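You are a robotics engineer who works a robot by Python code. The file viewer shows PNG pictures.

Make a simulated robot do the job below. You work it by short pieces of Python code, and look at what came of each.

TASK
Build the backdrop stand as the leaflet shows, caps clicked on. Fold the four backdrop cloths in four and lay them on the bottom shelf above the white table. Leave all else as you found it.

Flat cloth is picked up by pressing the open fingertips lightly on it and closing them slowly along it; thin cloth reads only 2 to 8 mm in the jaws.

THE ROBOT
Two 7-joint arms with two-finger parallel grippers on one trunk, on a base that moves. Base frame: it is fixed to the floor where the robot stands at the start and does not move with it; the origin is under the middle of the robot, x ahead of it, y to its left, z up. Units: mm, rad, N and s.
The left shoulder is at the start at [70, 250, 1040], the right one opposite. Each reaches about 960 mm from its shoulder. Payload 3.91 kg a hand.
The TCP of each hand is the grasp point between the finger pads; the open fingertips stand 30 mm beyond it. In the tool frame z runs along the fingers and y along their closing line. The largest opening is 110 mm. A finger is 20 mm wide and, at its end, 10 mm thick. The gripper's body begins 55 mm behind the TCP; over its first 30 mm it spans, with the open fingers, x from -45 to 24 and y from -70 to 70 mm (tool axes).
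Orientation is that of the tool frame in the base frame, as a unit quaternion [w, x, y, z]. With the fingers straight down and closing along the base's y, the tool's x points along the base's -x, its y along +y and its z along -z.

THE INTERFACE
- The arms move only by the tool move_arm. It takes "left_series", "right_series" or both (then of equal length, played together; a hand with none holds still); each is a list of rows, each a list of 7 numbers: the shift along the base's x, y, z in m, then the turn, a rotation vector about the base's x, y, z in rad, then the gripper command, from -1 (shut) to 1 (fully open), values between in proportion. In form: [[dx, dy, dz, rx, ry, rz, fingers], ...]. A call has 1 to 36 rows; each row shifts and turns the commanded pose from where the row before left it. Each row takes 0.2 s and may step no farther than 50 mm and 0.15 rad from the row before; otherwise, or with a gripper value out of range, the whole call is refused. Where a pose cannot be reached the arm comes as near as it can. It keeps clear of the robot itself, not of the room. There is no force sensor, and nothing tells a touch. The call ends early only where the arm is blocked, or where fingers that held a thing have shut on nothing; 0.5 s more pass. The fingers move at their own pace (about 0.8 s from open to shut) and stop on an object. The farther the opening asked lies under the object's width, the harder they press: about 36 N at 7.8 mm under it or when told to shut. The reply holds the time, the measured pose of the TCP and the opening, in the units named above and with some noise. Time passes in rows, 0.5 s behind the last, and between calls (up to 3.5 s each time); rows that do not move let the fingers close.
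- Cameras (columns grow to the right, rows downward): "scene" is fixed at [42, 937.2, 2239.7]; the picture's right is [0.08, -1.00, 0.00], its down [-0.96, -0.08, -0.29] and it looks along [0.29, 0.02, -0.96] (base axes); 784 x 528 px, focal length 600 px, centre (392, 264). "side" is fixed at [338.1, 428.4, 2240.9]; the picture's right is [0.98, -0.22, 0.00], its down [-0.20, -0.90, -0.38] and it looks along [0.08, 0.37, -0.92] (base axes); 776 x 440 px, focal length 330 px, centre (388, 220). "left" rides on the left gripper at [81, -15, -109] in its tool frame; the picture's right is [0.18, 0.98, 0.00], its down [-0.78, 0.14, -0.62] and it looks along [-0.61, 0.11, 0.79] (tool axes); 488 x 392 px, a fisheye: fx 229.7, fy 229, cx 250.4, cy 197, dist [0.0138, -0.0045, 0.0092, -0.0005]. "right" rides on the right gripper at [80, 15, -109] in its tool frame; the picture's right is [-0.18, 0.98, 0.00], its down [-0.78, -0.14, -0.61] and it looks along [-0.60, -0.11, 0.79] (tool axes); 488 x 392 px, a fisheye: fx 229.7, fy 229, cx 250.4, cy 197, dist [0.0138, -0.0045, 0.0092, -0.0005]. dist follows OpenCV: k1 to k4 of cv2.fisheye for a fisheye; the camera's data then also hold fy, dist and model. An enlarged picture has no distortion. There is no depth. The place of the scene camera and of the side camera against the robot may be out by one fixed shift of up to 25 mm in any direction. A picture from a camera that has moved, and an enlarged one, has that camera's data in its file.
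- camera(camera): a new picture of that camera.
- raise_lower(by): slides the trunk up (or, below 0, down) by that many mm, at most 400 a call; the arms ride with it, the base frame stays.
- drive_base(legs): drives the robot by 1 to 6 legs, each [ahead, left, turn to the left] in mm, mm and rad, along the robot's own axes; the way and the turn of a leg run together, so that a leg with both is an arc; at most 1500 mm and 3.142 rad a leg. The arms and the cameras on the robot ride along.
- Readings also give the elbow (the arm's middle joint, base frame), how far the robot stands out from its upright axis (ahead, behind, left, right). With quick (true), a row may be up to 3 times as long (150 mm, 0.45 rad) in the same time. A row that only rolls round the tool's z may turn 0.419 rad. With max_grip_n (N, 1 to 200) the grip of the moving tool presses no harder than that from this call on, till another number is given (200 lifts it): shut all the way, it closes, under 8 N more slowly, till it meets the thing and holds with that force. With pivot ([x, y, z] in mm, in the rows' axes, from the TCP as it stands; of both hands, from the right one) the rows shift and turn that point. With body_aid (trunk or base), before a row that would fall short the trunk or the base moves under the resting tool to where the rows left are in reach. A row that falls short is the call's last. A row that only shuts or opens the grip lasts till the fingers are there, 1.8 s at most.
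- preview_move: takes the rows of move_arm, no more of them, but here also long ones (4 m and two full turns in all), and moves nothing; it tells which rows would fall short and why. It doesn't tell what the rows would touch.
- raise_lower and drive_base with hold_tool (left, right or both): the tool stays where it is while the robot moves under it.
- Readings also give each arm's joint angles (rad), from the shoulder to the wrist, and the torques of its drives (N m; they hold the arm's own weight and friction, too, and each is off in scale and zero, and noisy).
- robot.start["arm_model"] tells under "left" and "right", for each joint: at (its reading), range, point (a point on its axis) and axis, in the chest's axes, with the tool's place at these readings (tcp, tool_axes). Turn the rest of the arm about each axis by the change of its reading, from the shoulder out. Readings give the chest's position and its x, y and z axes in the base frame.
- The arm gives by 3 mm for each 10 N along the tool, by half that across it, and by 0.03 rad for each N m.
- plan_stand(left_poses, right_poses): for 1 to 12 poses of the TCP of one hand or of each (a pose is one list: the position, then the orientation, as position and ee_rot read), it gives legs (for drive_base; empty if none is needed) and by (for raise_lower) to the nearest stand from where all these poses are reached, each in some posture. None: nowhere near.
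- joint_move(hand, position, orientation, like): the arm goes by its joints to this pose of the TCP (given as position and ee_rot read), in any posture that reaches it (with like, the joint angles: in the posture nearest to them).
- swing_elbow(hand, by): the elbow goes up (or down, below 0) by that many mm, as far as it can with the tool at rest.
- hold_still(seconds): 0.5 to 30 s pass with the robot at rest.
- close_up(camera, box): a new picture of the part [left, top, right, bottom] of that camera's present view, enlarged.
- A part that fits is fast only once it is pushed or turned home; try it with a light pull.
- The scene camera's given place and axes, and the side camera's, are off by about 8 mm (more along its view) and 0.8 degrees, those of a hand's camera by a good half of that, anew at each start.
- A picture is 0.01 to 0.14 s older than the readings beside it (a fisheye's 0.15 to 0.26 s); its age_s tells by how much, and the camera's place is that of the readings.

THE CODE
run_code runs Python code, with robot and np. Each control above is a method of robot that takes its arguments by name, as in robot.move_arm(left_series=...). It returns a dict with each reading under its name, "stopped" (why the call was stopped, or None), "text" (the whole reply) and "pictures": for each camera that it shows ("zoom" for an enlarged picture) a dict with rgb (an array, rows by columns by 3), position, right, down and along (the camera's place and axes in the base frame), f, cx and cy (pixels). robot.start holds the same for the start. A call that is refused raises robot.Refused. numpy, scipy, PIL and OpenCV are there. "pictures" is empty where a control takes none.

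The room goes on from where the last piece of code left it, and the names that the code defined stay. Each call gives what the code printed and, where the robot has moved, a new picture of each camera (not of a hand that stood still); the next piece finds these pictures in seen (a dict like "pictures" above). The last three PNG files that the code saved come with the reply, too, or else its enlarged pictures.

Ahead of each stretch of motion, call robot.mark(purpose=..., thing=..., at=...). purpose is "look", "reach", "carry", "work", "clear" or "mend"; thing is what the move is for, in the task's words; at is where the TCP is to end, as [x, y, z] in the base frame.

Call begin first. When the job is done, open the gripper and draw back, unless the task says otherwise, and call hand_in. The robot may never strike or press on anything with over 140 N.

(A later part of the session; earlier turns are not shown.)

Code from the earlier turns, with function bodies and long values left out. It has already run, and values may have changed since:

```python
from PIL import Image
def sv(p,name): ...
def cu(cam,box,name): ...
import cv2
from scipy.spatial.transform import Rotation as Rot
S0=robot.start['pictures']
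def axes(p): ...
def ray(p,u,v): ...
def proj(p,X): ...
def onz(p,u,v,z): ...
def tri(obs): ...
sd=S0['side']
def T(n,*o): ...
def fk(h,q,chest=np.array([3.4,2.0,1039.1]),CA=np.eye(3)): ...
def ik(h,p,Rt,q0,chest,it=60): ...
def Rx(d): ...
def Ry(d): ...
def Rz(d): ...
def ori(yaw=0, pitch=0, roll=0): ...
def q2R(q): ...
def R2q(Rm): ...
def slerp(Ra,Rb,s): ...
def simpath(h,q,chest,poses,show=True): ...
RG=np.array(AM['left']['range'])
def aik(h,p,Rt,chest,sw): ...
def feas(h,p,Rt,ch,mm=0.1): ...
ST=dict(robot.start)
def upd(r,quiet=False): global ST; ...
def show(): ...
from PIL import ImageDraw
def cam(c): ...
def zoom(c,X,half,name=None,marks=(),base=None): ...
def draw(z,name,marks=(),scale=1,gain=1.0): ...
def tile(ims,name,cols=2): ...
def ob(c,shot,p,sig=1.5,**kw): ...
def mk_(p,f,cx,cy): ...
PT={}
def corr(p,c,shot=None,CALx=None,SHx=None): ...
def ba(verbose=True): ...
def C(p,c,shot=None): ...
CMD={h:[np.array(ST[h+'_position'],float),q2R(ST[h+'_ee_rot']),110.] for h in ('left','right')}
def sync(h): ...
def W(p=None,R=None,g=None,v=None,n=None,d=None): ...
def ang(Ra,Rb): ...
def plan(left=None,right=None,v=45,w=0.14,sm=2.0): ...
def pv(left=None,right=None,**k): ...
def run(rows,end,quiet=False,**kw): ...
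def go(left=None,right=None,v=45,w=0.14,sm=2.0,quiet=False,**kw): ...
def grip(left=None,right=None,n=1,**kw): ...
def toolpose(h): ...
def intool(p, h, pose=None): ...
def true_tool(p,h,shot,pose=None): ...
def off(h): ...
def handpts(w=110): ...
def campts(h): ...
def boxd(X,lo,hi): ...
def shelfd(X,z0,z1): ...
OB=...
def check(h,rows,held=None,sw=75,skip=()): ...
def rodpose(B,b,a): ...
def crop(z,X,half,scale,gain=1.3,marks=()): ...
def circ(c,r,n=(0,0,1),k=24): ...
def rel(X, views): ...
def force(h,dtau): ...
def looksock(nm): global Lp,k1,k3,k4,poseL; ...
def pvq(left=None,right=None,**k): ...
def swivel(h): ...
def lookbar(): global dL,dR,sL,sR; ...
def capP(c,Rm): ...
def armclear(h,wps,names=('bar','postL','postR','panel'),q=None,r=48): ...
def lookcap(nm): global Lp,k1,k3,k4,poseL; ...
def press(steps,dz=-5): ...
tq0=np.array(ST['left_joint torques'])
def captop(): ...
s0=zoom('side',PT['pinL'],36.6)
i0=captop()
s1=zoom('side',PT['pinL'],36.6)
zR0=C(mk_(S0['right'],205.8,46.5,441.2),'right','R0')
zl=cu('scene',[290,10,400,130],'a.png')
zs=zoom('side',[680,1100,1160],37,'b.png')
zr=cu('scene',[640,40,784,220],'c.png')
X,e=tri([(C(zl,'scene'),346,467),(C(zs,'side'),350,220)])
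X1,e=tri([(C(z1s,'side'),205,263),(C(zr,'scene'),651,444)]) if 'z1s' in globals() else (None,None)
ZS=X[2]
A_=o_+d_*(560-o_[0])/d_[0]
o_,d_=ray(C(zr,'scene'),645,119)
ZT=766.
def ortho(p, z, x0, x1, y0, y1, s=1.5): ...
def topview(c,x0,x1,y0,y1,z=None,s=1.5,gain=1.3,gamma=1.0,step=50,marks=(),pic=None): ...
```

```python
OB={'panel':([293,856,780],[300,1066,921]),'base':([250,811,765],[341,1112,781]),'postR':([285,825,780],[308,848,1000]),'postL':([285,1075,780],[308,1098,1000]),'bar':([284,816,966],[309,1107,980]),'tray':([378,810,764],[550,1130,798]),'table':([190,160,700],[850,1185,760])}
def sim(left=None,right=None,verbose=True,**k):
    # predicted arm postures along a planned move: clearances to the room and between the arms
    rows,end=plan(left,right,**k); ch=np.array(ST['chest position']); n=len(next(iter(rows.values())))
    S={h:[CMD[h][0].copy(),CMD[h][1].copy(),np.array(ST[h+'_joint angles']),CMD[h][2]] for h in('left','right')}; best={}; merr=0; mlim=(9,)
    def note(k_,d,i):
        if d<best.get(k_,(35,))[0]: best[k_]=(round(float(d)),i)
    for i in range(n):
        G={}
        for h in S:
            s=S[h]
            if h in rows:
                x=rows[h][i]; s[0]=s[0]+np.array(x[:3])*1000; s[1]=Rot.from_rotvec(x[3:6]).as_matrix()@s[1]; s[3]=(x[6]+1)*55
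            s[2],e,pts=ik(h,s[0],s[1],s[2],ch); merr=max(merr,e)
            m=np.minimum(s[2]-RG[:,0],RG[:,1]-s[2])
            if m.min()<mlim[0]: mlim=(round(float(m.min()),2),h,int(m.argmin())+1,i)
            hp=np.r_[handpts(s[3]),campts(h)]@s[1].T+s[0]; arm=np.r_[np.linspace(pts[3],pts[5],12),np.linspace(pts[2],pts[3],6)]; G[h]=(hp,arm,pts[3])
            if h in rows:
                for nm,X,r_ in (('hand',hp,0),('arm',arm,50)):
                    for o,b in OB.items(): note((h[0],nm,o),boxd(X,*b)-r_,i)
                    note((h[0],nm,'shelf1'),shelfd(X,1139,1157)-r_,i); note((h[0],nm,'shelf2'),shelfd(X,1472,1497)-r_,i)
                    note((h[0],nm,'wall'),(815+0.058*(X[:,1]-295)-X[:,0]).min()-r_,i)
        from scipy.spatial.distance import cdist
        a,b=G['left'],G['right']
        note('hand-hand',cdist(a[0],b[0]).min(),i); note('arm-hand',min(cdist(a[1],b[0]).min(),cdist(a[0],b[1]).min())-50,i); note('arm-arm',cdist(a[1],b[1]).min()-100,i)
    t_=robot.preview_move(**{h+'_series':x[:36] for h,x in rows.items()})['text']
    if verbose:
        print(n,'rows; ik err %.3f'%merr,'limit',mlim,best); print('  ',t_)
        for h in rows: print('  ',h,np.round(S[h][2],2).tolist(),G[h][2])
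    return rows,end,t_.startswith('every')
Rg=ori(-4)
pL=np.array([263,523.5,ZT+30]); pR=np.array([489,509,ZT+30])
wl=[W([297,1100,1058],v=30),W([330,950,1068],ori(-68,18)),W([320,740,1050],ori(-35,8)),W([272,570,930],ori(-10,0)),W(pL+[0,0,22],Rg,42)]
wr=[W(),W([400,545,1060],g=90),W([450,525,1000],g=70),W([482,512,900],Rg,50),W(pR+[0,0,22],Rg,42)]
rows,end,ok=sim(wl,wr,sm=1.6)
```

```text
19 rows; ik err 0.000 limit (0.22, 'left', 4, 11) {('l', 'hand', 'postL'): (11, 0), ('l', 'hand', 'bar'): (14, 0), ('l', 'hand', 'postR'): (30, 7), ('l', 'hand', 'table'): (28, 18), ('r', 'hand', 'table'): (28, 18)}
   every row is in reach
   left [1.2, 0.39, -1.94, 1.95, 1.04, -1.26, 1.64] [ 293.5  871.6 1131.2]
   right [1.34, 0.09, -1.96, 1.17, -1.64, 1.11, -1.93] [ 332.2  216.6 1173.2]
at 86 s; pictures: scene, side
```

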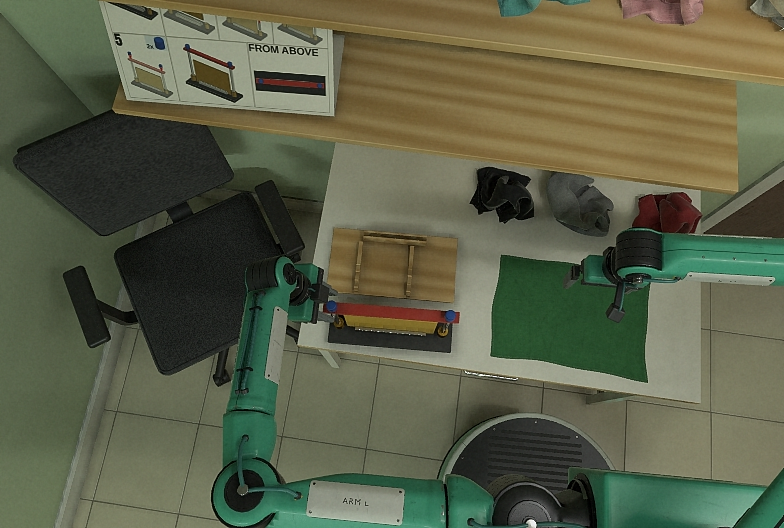

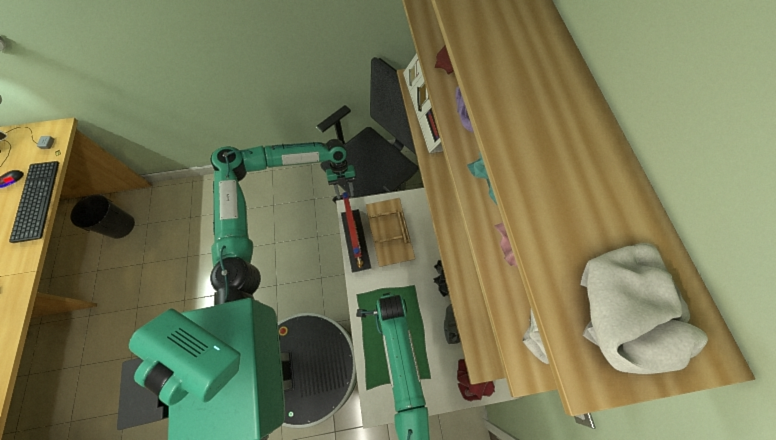

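```python
robot.mark(purpose='reach',thing='green backdrop cloth',at=[263,523,796])
wl=[W([297,1100,1058],v=30),W([330,950,1068],ori(-68,18)),W([320,740,1050],ori(-35,8)),W([266,535,890],Rg,42)]
wr=[W(),W([400,545,1060],g=90),W([450,525,1000],g=70),W([487,510,890],Rg,42)]
r=go(wl,wr,sm=1.6)
print(swivel('left'),swivel('right'))
rows,end,ok=sim([W(pL,Rg,42)],[W(pR,Rg,42)])
```

```text
left [266.1 535.9 891.5] err [0.1 0.9 1.5] rot(mrad) [ 0.   0.  -0.2] w 42.9 q [1.36, 0.44, -1.92, 2.09, 1.17, -1.3, 1.67] elb [ 303.9  887.9 1189. ] t 90.9
right [486.1 509.1 892.2] err [-0.9 -0.9  2.2] rot(mrad) [2.1 1.9 1.8] w 43.8 q [1.44, 0.15, -1.9, 1.32, -1.61, 1.2, -1.87] elb [ 338.   194.  1217.9] t 90.9
(np.float64(3.941474631121965), 94) (np.float64(3.6096586323746127), 102)
5 rows; ik err 0.000 limit (0.44, 'left', 4, 0) {('l', 'hand', 'table'): (6, 4), ('r', 'hand', 'table'): (6, 4)}
   every row is in reach
   left [1.2, 0.37, -2.0, 1.91, 1.02, -1.19, 1.65] [ 297.6  862.  1132.6]
   right [1.29, 0.07, -1.95, 1.12, -1.66, 1.1, -1.95] [ 329.1  221.7 1156.9]
at 91 s; pictures: scene, right, left, side
```

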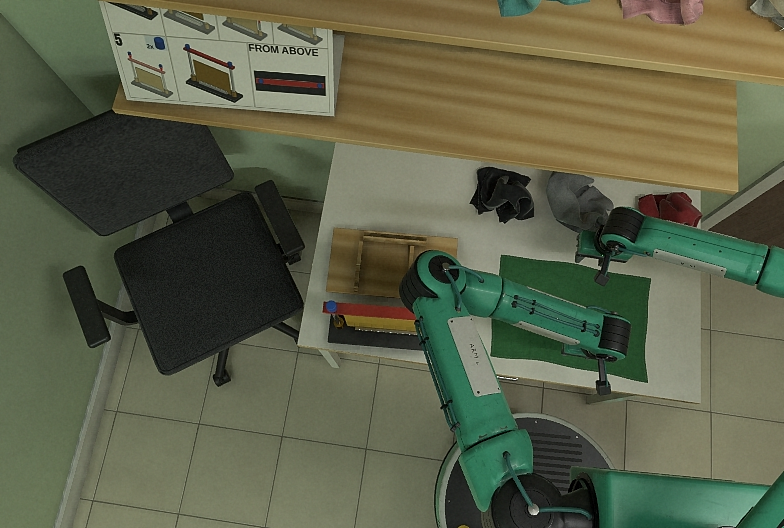

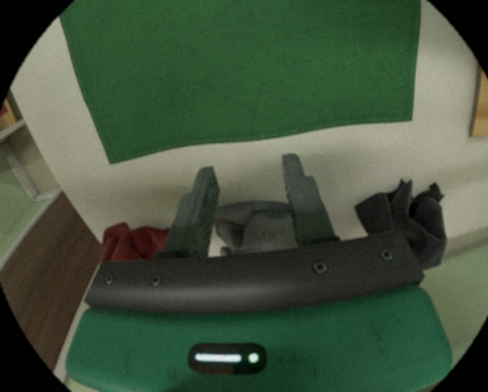

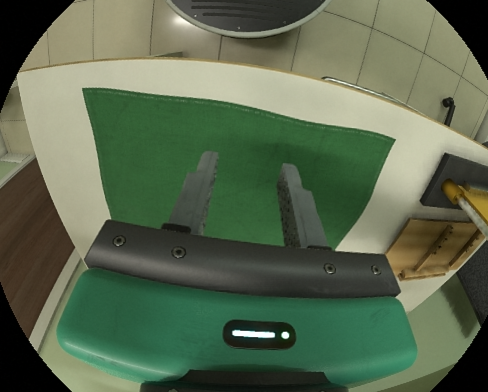

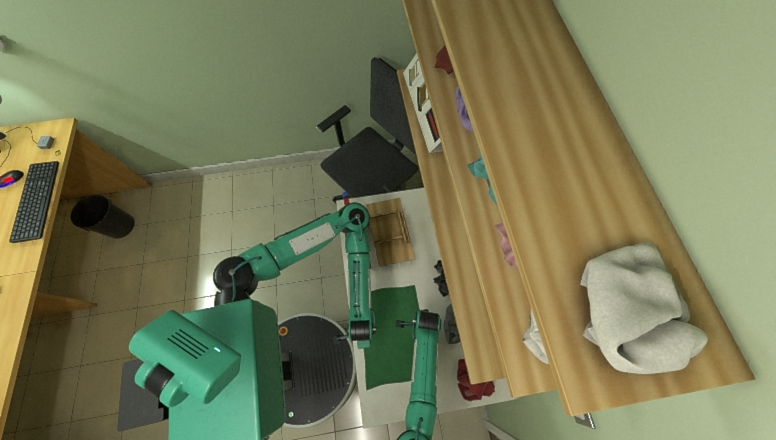

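```python
Lp=C(cam('left'),'left'); Rp=C(cam('right'),'right')
def zfit(p,a,b,Lh):
    zs=np.arange(755,780,.5); return zs[np.argmin([abs(np.linalg.norm(onz(p,*a,z)-onz(p,*b,z))-Lh) for z in zs])]
zl_=zfit(Lp,(82.5,88),(395,140),381); zr_=zfit(Rp,(109.5,163),(412,121),381); print(zl_,zr_)
a,b=onz(Lp,82.5,88,zl_),onz(Lp,395,140,zl_); print(a,b,(a+b)/2, onz(Lp,245,105,zl_))
a,b=onz(Rp,109.5,163,zr_),onz(Rp,412,121,zr_); print(a,b,(a+b)/2, onz(Rp,262,138,zr_))
t1=robot.close_up(camera='right',box=[345,165,465,285])['pictures']['zoom']; t2=robot.close_up(camera='right',box=[90,170,310,280])['pictures']['zoom']
tile([draw(t1,None,gain=1.8),draw(t2,None,gain=1.4)],'a.png')
```

```text
764.0 767.0
[225.5 335.5 764. ] [256.7 715.  764. ] [241.1 525.3 764. ] [246.  528.2 764. ]
[481.  317.7 767. ] [513.3 697.  767. ] [497.2 507.4 767. ] [503.6 513.1 767. ]
at 91 s; pictures: a.png
```

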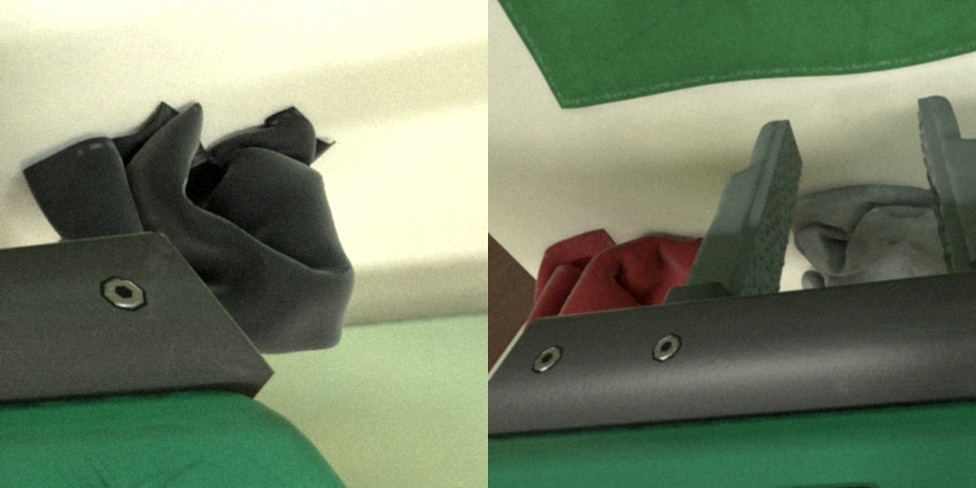

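```python
CMD['right'][0]=CMD['right'][0]+[-0.6,-0.6,1.5]
pL=np.array([263,524.3,795]); pR=np.array([487,508.2,795])
r=go([W(pL+[0,0,14],v=35),W(pL,v=8)],[W(pR+[0,0,14],v=35),W(pR,v=8)],sm=1.0)
def lag(h): return ST[h+'_position'][2]-CMD[h][0][2]
```

```text
left [263.2 524.3 795.8] err [0.2 0.  0.8] rot(mrad) [ 2.  -0.1 -0.2] w 42.9 q [1.21, 0.38, -2.0, 1.92, 1.02, -1.2, 1.66] elb [ 294.9  863.  1132. ] t 92.5
right [486.7 507.2 795.4] err [-0.3 -1.   0.4] rot(mrad) [2.1 1.9 1.8] w 43.8 q [1.3, 0.09, -1.95, 1.15, -1.68, 1.09, -1.94] elb [ 326.   216.9 1159.1] t 92.5
at 93 s; pictures: scene, right, left, side
```

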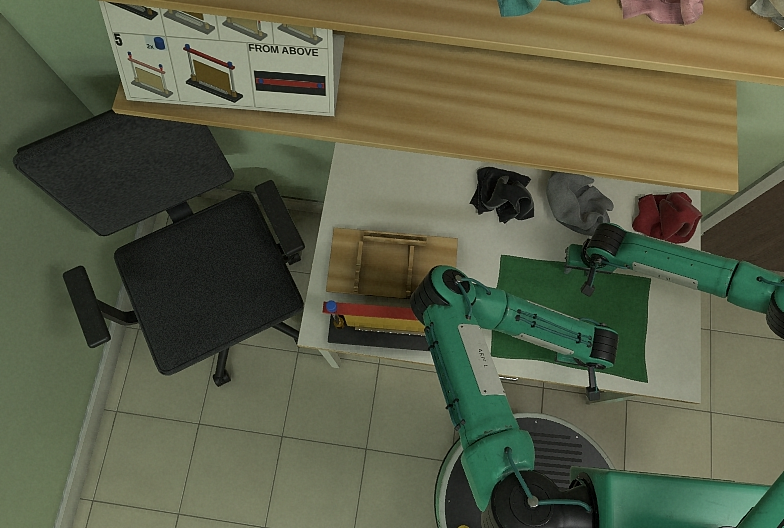

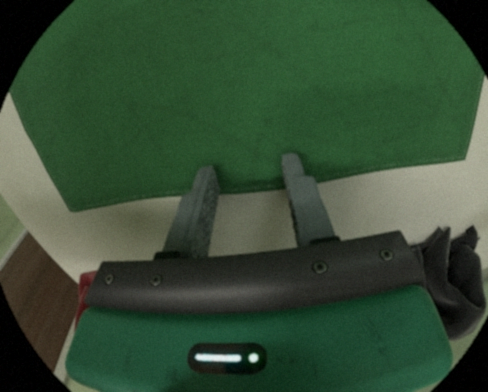

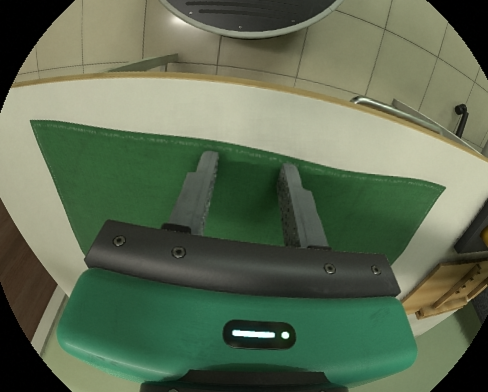

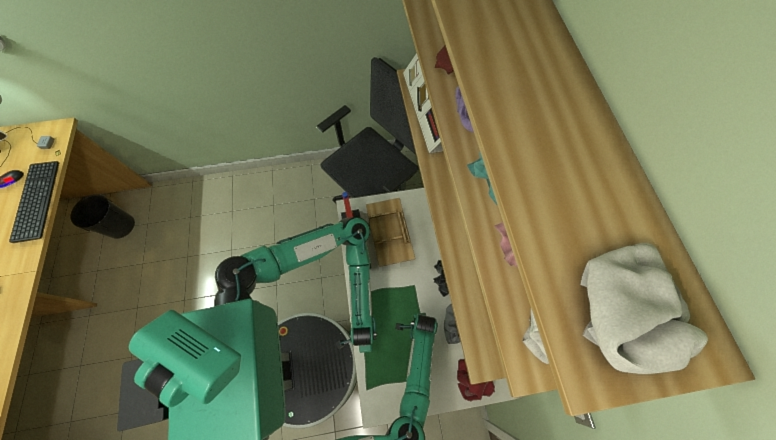

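```python
def settle(hs=('left','right'),want=2.6,first=4,tries=3):
    step={h:first for h in hs}
    for i in range(tries):
        go(**{h:[W(d=[0,0,-step[h]],n=1)] for h in hs if step[h]>0},sm=0,quiet=True)
        print({h:(round(ST[h+'_position'][2],1),round(lag(h),1)) for h in hs})
        step={h:(0 if lag(h)>want-0.6 else (3 if lag(h)<1.2 else want-lag(h)+0.4)) for h in hs}
        if not any(step.values()): break
settle()
```

```text
{'left': (793.8, np.float64(2.8)), 'right': (791.6, np.float64(0.6))}
{'left': (793.8, np.float64(2.8)), 'right': (790.6, np.float64(2.6))}
at 94 s; pictures: scene, right, side
```

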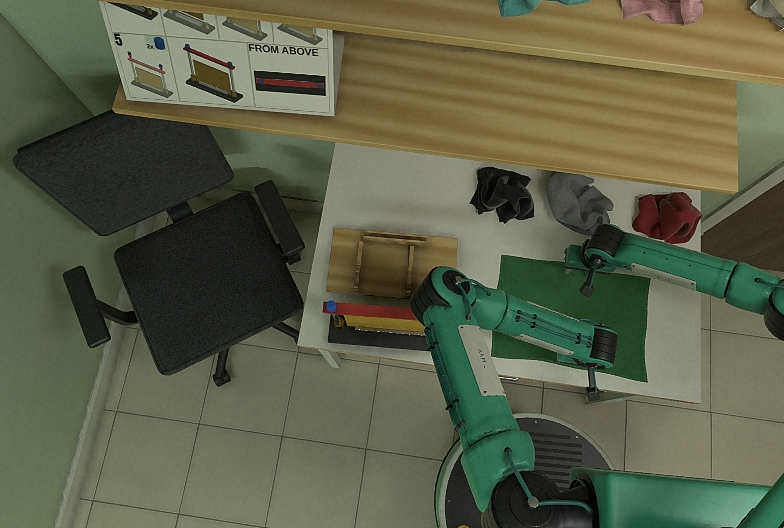

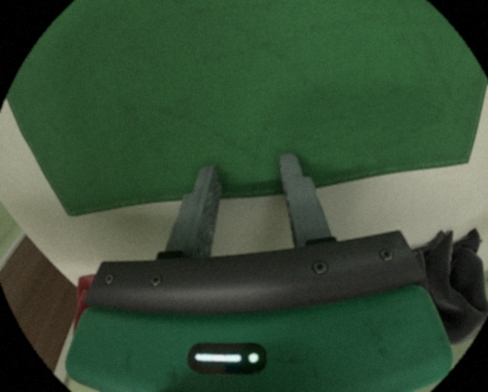

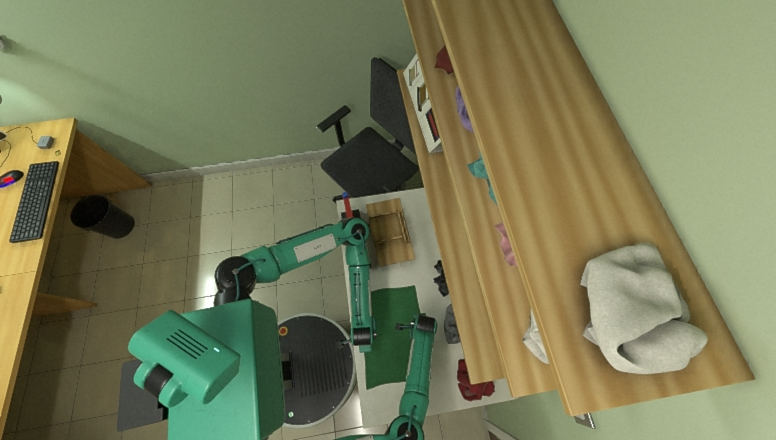

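```python
robot.mark(purpose='work',thing='green backdrop cloth, first fold',at=[263,524,793])
def pinch(hs=('left','right'),n=6,**kw):
    return go(**{h:[W(g=0,n=n),W(n=1)] for h in hs},sm=0,**kw)
r=pinch()
def handviews(name='a.png',half=80,gain=1.3,hs=('left','right')):
    ims=[]
    for h in hs:
        t,Rm=toolpose(h); ims.append(draw(zoom(h,t+Rm[:,2]*25,half),None,gain=gain))
    tile(ims,name)
handviews()
```

```text
left [263.4 524.5 793.8] err [0.4 0.2 2.8] rot(mrad) [-2.1 -1.9 -2.2] w 2.4 q [1.2, 0.38, -2.0, 1.92, 1.01, -1.2, 1.66] elb [ 295.   864.1 1130. ] t 97.1
right [486.9 507.9 790.6] err [-0.1 -0.3  2.6] rot(mrad) [ 4.  -0.1 -0.2] w 2.4 q [1.29, 0.08, -1.95, 1.13, -1.68, 1.09, -1.94] elb [ 325.1  219.  1154.9] t 97.1
at 97 s; pictures: scene, right, left, side, a.png
```

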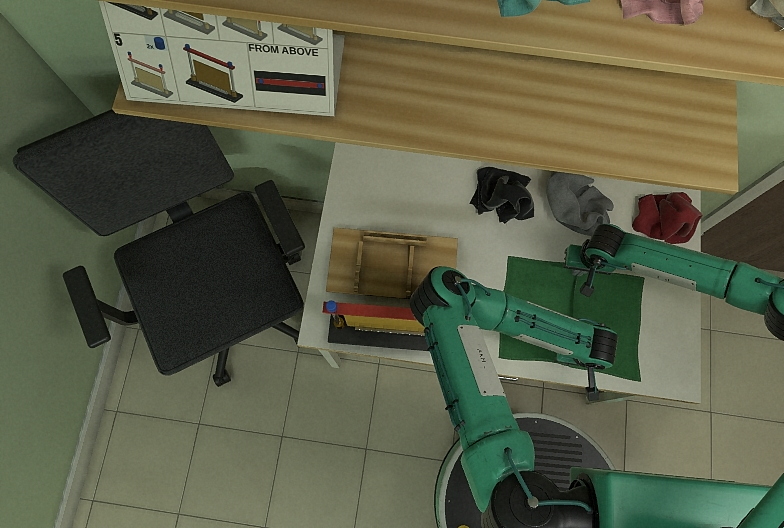

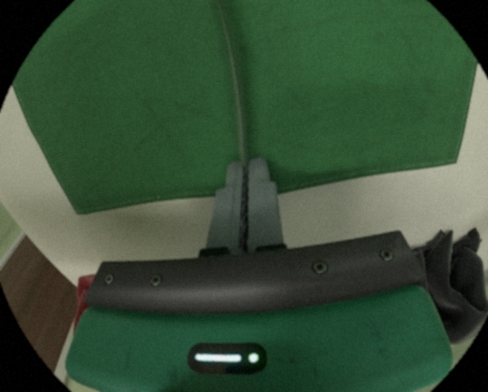

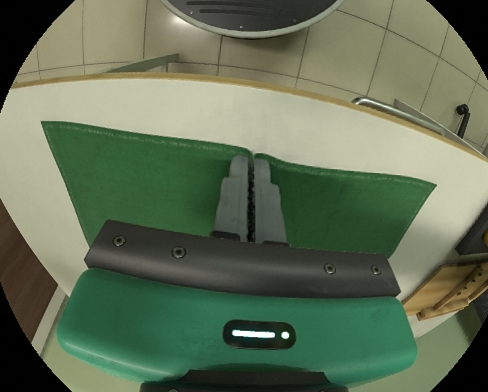

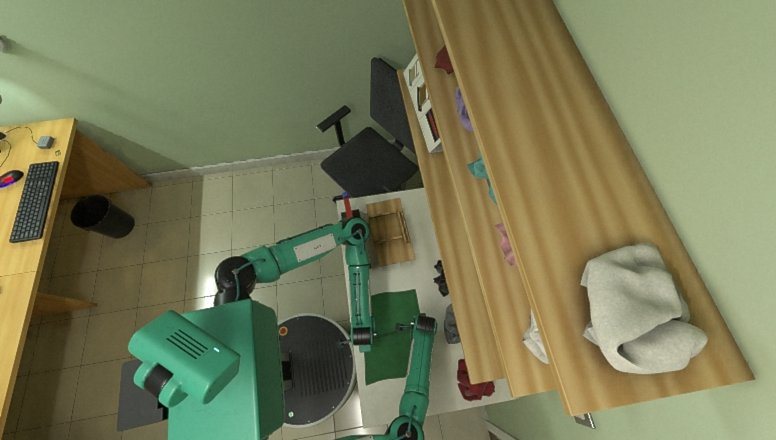

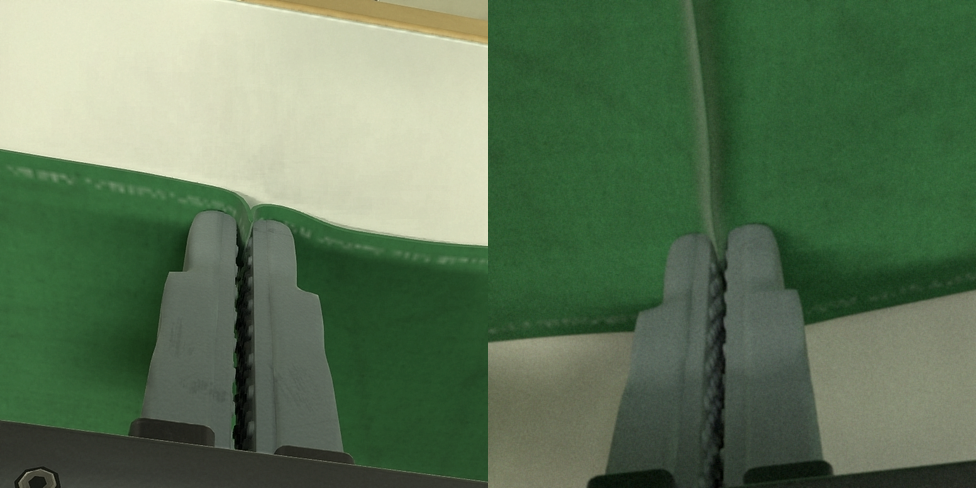

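```python
def tipW(tip,Rm,**k): return W(np.array(tip,float)-30*Rm[:,2],Rm,**k)
def tipof(h): return CMD[h][0]+30*CMD[h][1][:,2]
tL=tipof('left'); tR=tipof('right'); tL[2]=763.8; tR[2]=760.6
ex=(tR-tL)*[1,1,0]; ex/=np.linalg.norm(ex); ey=np.array([-ex[1],ex[0],0]); print(ex,ey)
U=np.array([0,0,1.])
def both(s,h,roll,stretch=1.5,v=None):
    Rm=ori(-4,0,roll); return tipW(tL+ey*s+U*h-ex*stretch,Rm,v=v),tipW(tR+ey*s+U*h+ex*stretch,Rm,v=v)
def unz(l): return [a for a,b in l],[b for a,b in l]
wl,wr=unz([both(0,50,0,v=22),both(30,150,0,v=32),both(95,195,0,v=30)])
rows,end,ok=sim(wl,wr,sm=1.5)
r=run(rows,end)
handviews(half=120)
```

```text
[ 1.  -0.1 -0. ] [0.1 1.  0. ]
10 rows; ik err 0.000 limit (0.23, 'left', 4, 9) {('l', 'hand', 'table'): (8, 0), ('r', 'hand', 'table'): (5, 0), ('r', 'hand', 'shelf1'): (29, 7), ('r', 'arm', 'shelf1'): (29, 6)}
   every row is in reach
   left [1.53, 0.72, -1.84, 2.29, 1.35, -1.37, 1.53] [ 259.2  980.9 1258.5]
   right [1.53, -0.05, -1.8, 1.14, -1.51, 1.35, -1.88] [ 342.9  274.6 1255.4]
left [268.5 619.8 989.5] err [0.2 0.6 0.7] rot(mrad) [-4.1 -1.9 -6.2] w 2.4 q [1.54, 0.71, -1.85, 2.3, 1.35, -1.37, 1.54] elb [ 258.9  980.8 1259.9] t 100.3
right [494.7 603.3 986.6] err [-0.6  0.5  1. ] rot(mrad) [4.1 3.9 1.8] w 2.3 q [1.55, -0.04, -1.81, 1.16, -1.5, 1.34, -1.87] elb [ 341.8  271.  1261.1] t 100.3
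at 101 s; pictures: scene, right, left, side, a.png
```

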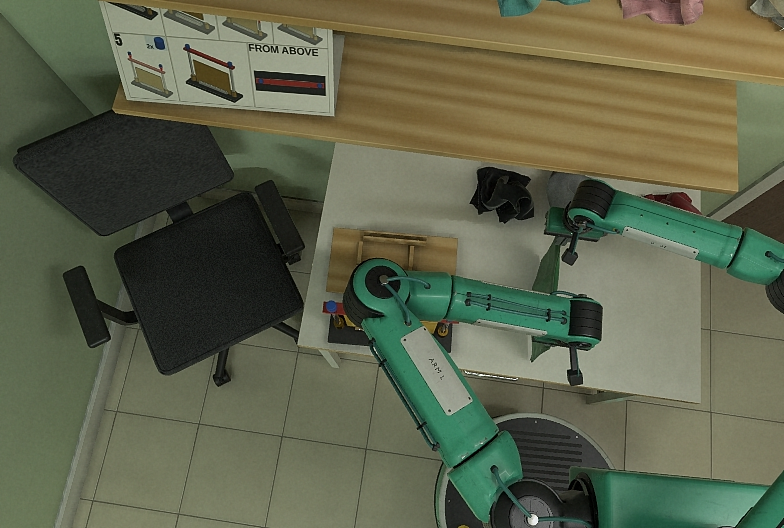

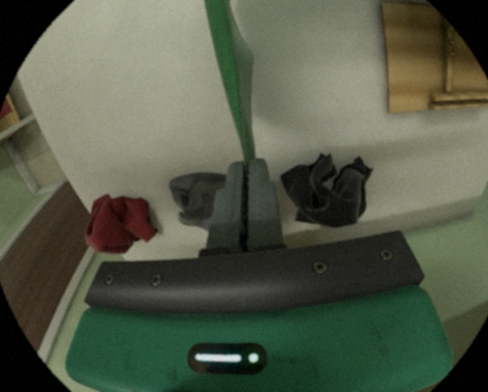

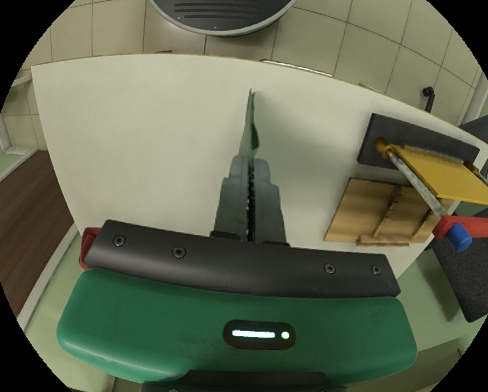

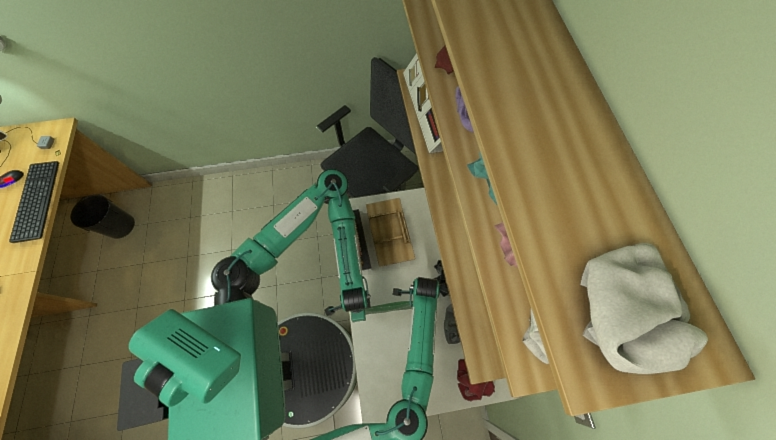

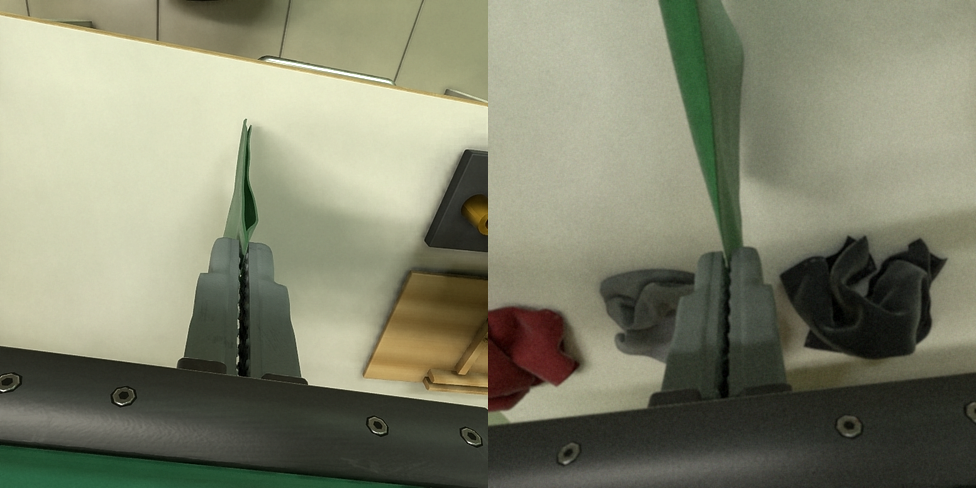

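```python
Rp=cam('right'); pBlackR=zoom('right',[680,700,790],55,base=Rp); pRedR=zoom('right',[660,270,790],50,base=Rp)
wl,wr=unz([both(75,172,5,v=25),both(0,105,17,v=28),both(-65,48,30,v=28),both(-118,17,38,v=22)])
rows,end,ok=sim(wl,wr,sm=1.5)
if ok: r=run(rows,end)
handviews(half=120)
```

```text
13 rows; ik err 0.000 limit (0.09, 'left', 2, 12) {('r', 'hand', 'shelf1'): (29, 0), ('r', 'arm', 'shelf1'): (29, 1), ('l', 'hand', 'table'): (15, 12), ('r', 'hand', 'table'): (11, 12)}
   every row is in reach
   left [1.19, -0.31, -2.1, 1.3, 1.38, -1.76, 1.69] [ 291.2  596.  1126.8]
   right [1.05, 0.63, -1.63, 1.39, -1.32, 0.69, -2.61] [ 237.1   14.6 1108.7]
left [252.1 388.2 805.4] err [ 0.3 -0.1  1. ] rot(mrad) [-0.6  5.1 -0.4] w 2.4 q [1.19, -0.3, -2.09, 1.32, 1.38, -1.76, 1.7] elb [ 291.   598.9 1127. ] t 104.9
right [478.1 371.1 802.5] err [-0.6 -0.9  1.3] rot(mrad) [ 3.7  1.2 -1.7] w 2.4 q [1.05, 0.64, -1.61, 1.41, -1.34, 0.7, -2.59] elb [ 231.9   13.  1107.9] t 104.9
at 105 s; pictures: scene, right, left, side, a.png
```

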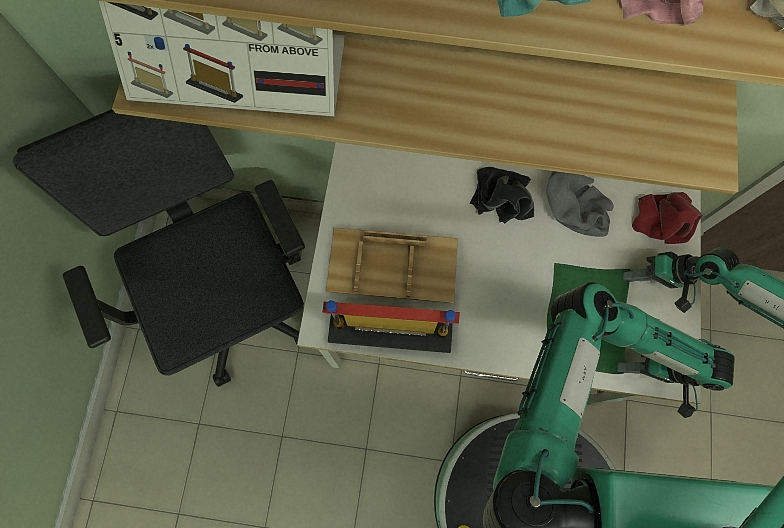

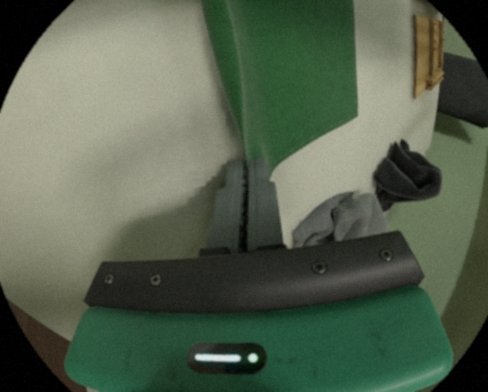

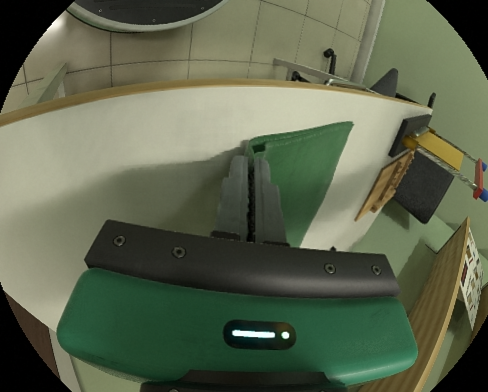

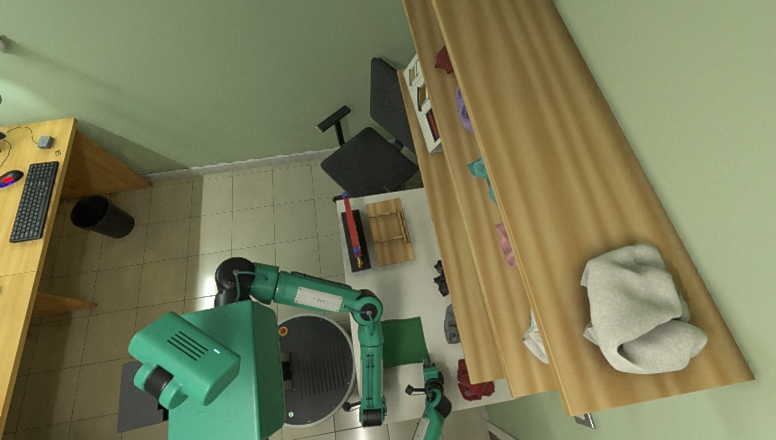

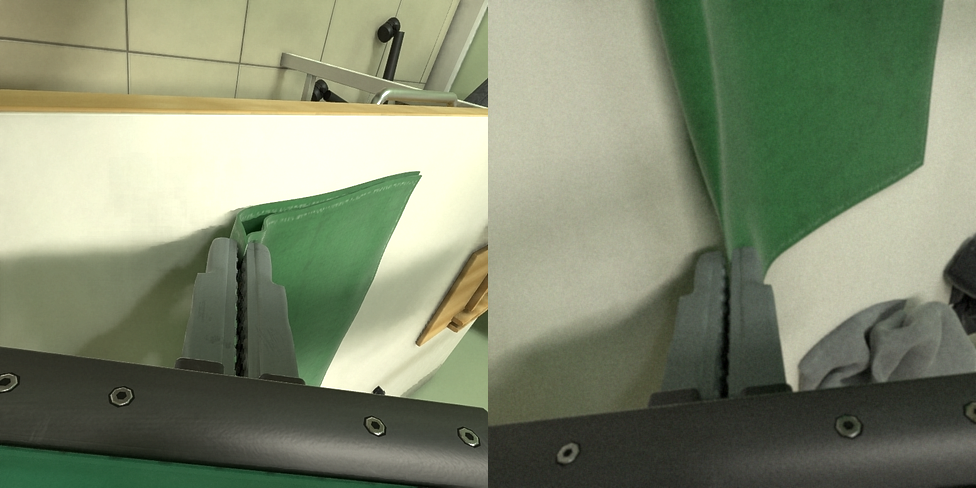

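```python
robot.mark(purpose='clear',thing='green backdrop cloth',at=[250,365,820])
r=grip(left=14,right=14,quiet=True)
RL=ori(-94); RR=ori(86)
robot.mark(purpose='reach',thing='green backdrop cloth, second fold',at=[372,565,797])
a,b=both(-140,26,38); a2,b2=both(-140,70,28)
a['v']=b['v']=16; a2['g']=b2['g']=30
wl=[a,a2,W([300,500,880],ori(-50,0,8),44),W([372,566,865],RL,48)]
wr=[b,b2,W([440,380,880],ori(42,0,8),44),W([361,410,865],RR,48)]
rows,end,ok=sim(wl,wr,sm=1.4)
```

```text
16 rows; ik err 0.107 limit (0.02, 'right', 7, 12) {('l', 'hand', 'table'): (13, 0), ('r', 'hand', 'table'): (9, 0), 'hand-hand': (29, 12)}
   right hand would fall short: row 14, 15, 16 (row 14: joint 7 at its end (1 is at the shoulder); short by 12.0 mm and 0.122 rad; another posture of the arm reaches the last pose; with body_aid the robot looks for a place from which the rows are in reach)
   left [1.52, 0.42, -2.12, 1.81, 1.37, -1.03, -0.18] [ 317.   877.6 1247.6]
   right [1.76, 0.19, -2.45, 1.83, -1.58, 0.71, -2.98] [ 336.6  168.2 1334.7]
at 106 s; pictures: scene, right, left, side
```

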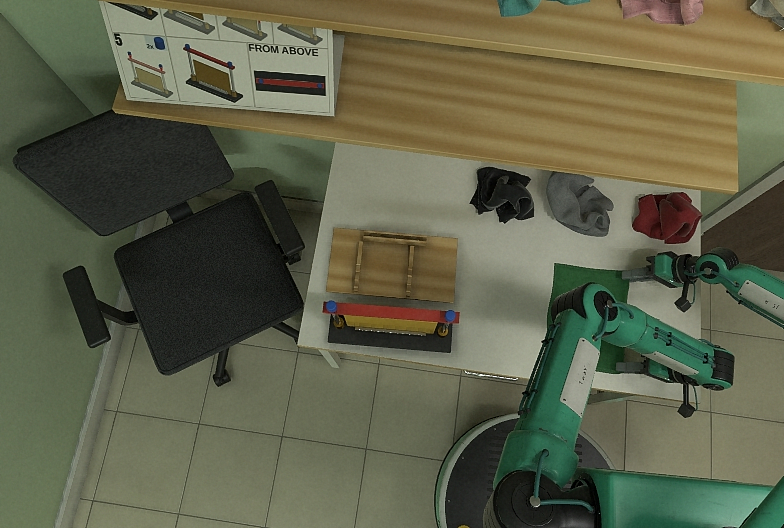

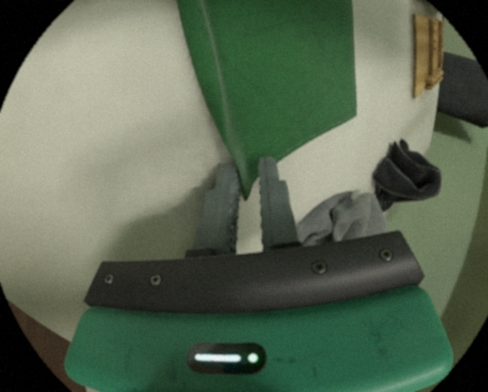

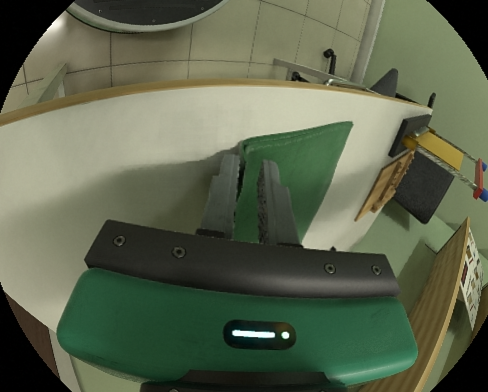

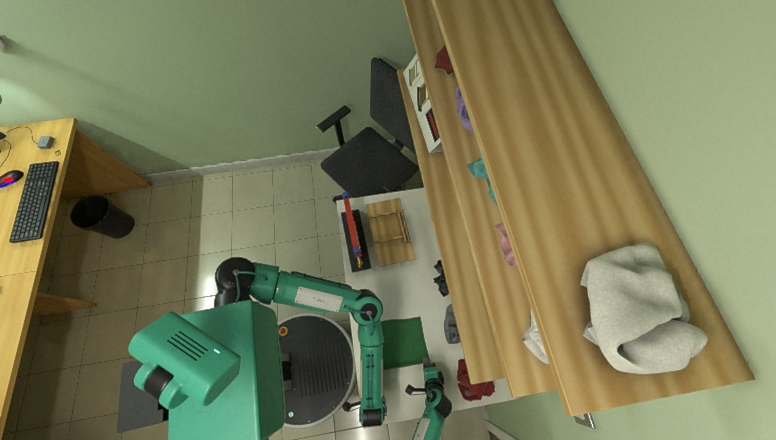

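```python
def feas2(h,p,Rt,ch=None,mm=0.12):
    ch=ST['chest position'] if ch is None else ch; o={}
    for sw in range(0,181,5):
        for q,E,m in aik(h,p,Rt,ch,sw):
            if m>mm and q[1]<np.pi/2+0.3: o.setdefault('+' if q[5]>0 else '-',[]).append(sw)
    def runs(v):
        r=[];s=v[0]
        for a,b in zip(v,v[1:]+[999]):
            if b-a>5: r.append((s,a)); s=b
        return r
    return {k:runs(sorted(set(v))) for k,v in sorted(o.items())}
def shelfR(yaw,tilt): return Rz(-3.3)@Ry(-tilt)@ori(yaw)
for nm,yaw,y in (('out',90,410),('in',-90,410)):
    print(nm,'pinch',feas2('right',[361,y,795],shelfR(yaw,0)),'lift',feas2('right',[361,y,960],shelfR(yaw,0)),'up',feas2('right',[400,y,1330],shelfR(yaw,60)))
    for yy in (335,530,730,920):
        print('   ',yy,'back',feas2('right',[730,yy,1320],shelfR(yaw,62)),'front',feas2('right',[600,yy,1200],shelfR(yaw,45)))
print('left pinch',feas2('left',[372,565,795],shelfR(-90,0)),'up',feas2('left',[400,565,1330],shelfR(-90,60)))
for yy in (490,690,880,1080): print('   ',yy,'back',feas2('left',[730,yy,1320],shelfR(-90,62)),'front',feas2('left',[600,yy,1200],shelfR(-90,45)))
print(swivel('right'),swivel('left'))
```

```text
out pinch {'+': [(30, 70)], '-': [(10, 130)]} lift {'-': [(60, 135)]} up {'+': [(120, 155)], '-': [(90, 155)]}
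    335 back {'+': [(55, 120)], '-': [(0, 140)]} front {'+': [(45, 95)], '-': [(0, 135)]}
    530 back {'+': [(70, 120)], '-': [(25, 150)]} front {'+': [(55, 80)], '-': [(20, 155)]}
    730 back {} front {}
    920 back {} front {}
in pinch {'+': [(30, 130)], '-': [(10, 70)]} lift {'+': [(60, 135)]} up {'+': [(90, 155)], '-': [(120, 155)]}
    335 back {'+': [(55, 140)], '-': [(0, 120)]} front {'+': [(45, 135)], '-': [(0, 95)]}
    530 back {'+': [(70, 150)], '-': [(25, 120)]} front {'+': [(55, 155)], '-': [(20, 80)]}
    730 back {} front {}
    920 back {} front {}
left pinch {'+': [(30, 95)], '-': [(10, 130)]} up {'+': [(130, 150)], '-': [(80, 150)]}
    490 back {'+': [(60, 125)], '-': [(10, 145)]} front {'+': [(50, 95)], '-': [(5, 145)]}
    690 back {'+': [(35, 135)], '-': [(0, 135)]} front {'+': [(30, 125)], '-': [(0, 130)]}
    880 back {'+': [(15, 120)], '-': [(0, 120)]} front {'+': [(15, 115)], '-': [(0, 115)]}
    1080 back {'+': [(0, 120)], '-': [(0, 120)]} front {'+': [(0, 110)], '-': [(0, 110)]}
(np.float64(4.625047231578113), 90) (np.float64(2.660954034066277), 96)
at 106 s; pictures: none, as the robot has not moved
```

```python
RL=ori(-94,0); RR=ori(-94,-16)
wl=[a,a2,W([290,520,880],ori(-45,0,8),44),W([372,570,865],RL,48)]
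wr=[b,b2,W([445,365,880],ori(-48,-8,12),44),tipW([361,405,835],RR,g=48)]
rows,end,ok=sim(wl,wr,sm=1.4)
if ok:
    r=run(rows,end)
    Lp=C(cam('left'),'left'); Rp=C(cam('right'),'right')
    tile([topview('left',200,540,330,650,pic=Lp),topview('right',200,540,330,650,pic=Rp),topview('scene',200,540,330,650),topview('side',200,540,330,650)],'a.png')
```

```text
17 rows; ik err 0.000 limit (0.07, 'left', 2, 1) {('l', 'hand', 'table'): (12, 0), ('r', 'hand', 'table'): (9, 0)}
   every row is in reach
   left [1.53, 0.42, -2.13, 1.81, 1.38, -1.02, -0.19] [ 316.4  879.8 1250.4]
   right [1.23, 0.64, -1.78, 1.89, -1.92, 1.0, -0.19] [ 257.3    6.2 1160.7]
left [372.2 571.  865.6] err [0.2 1.  0.6] rot(mrad) [ 3.   5.6 -2.3] w 47.4 q [1.53, 0.43, -2.11, 1.82, 1.37, -1.04, -0.18] elb [ 315.   883.9 1248. ] t 109.4
right [360.7 396.9 864.6] err [0.3 0.1 0.8] rot(mrad) [-3.9 -0.8 -4.6] w 48.5 q [1.24, 0.65, -1.78, 1.9, -1.93, 1.01, -0.18] elb [ 254.1    6.9 1163. ] t 109.4
at 109 s; pictures: scene, right, left, side, a.png
```

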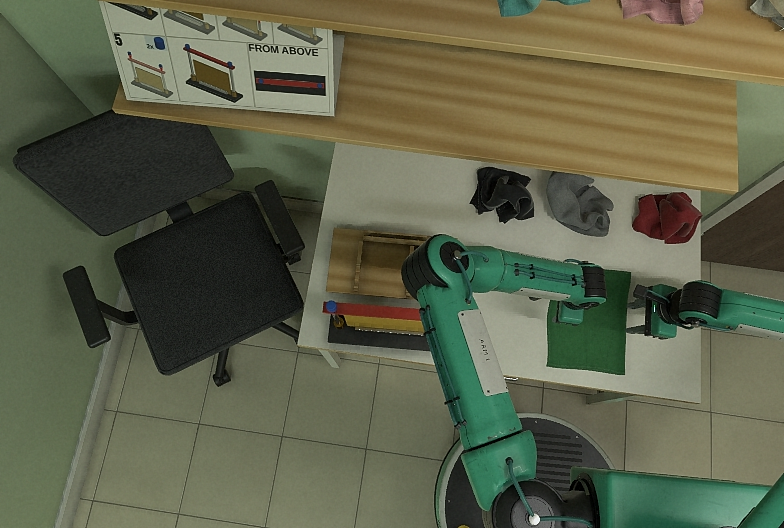

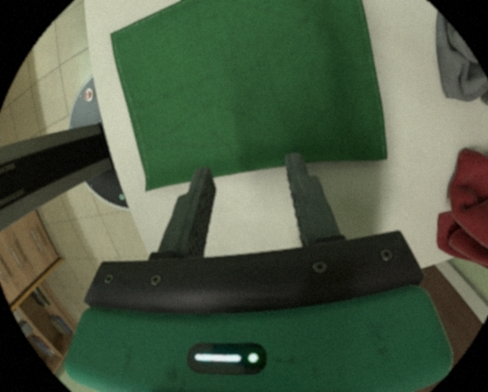

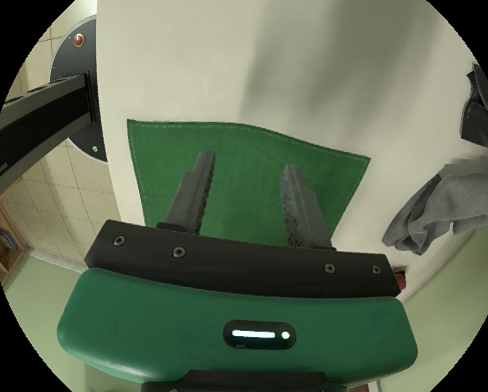

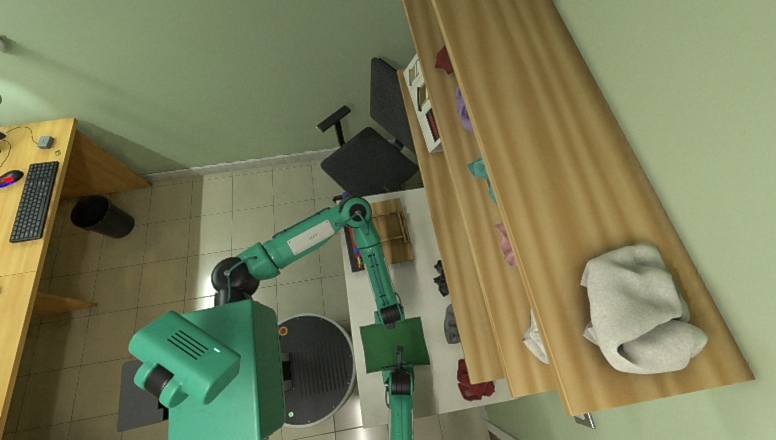

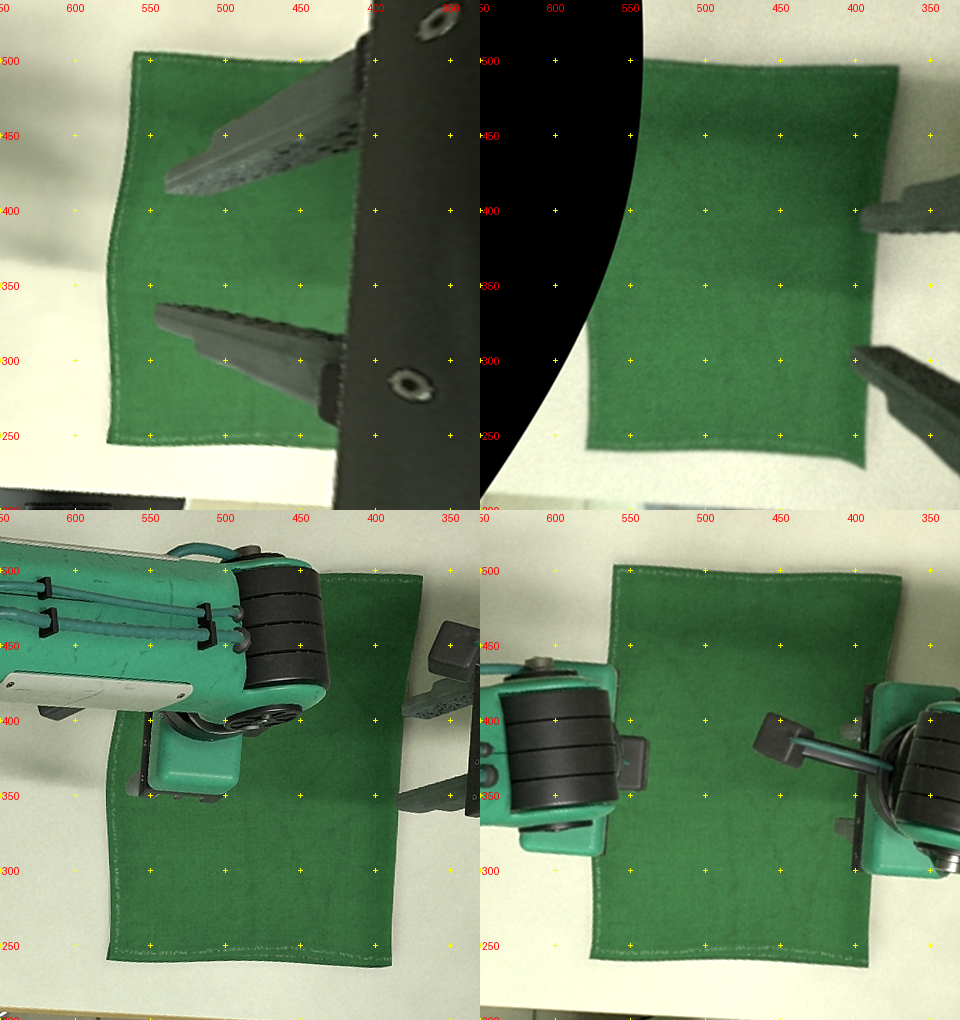

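```python
RL=ori(-93.3,0); RR=ori(-93.3,-16)
r=go([tipW([375,562,778],RL,v=30,g=46),tipW([375,562,762.5],RL,v=9)],[tipW([366.5,408,778],RR,v=30,g=46),tipW([366.5,408,761],RR,v=9)],sm=1.0)
if min(lag('left'),lag('right'))<2.2: settle([h for h in('left','right') if lag(h)<2.2],first=2)
robot.mark(purpose='work',thing='green backdrop cloth, second fold',at=[375,562,795])
r=pinch()
handviews(half=70)
```

```text
left [375.1 562.4 795.1] err [0.1 0.4 2.6] rot(mrad) [ 2.7 -2.9 -3.2] w 44.4 q [1.41, 0.36, -2.15, 1.68, 1.29, -0.97, -0.17] elb [ 318.   859.  1201.9] t 111.0
right [365.5 400.3 792. ] err [-0.5  0.6  2.2] rot(mrad) [-2.6 -3.9 -5.8] w 45.4 q [1.14, 0.59, -1.83, 1.75, -1.98, 0.9, -0.23] elb [ 252.9   27.1 1128. ] t 111.0
{'right': (791.8, np.float64(4.0))}
left [375.2 562.1 795.2] err [0.2 0.1 2.7] rot(mrad) [-2.8  0.1 -0.4] w 7.9 q [1.4, 0.36, -2.15, 1.68, 1.3, -0.96, -0.17] elb [ 317.   859.9 1201.2] t 119.2
right [366.4 400.6 792. ] err [0.4 0.9 4.2] rot(mrad) [ 0.3 -1.9  0.2] w 2.6 q [1.14, 0.59, -1.83, 1.75, -1.98, 0.9, -0.25] elb [ 253.   27. 1128.] t 119.2
at 119 s; pictures: scene, right, left, side, a.png
```

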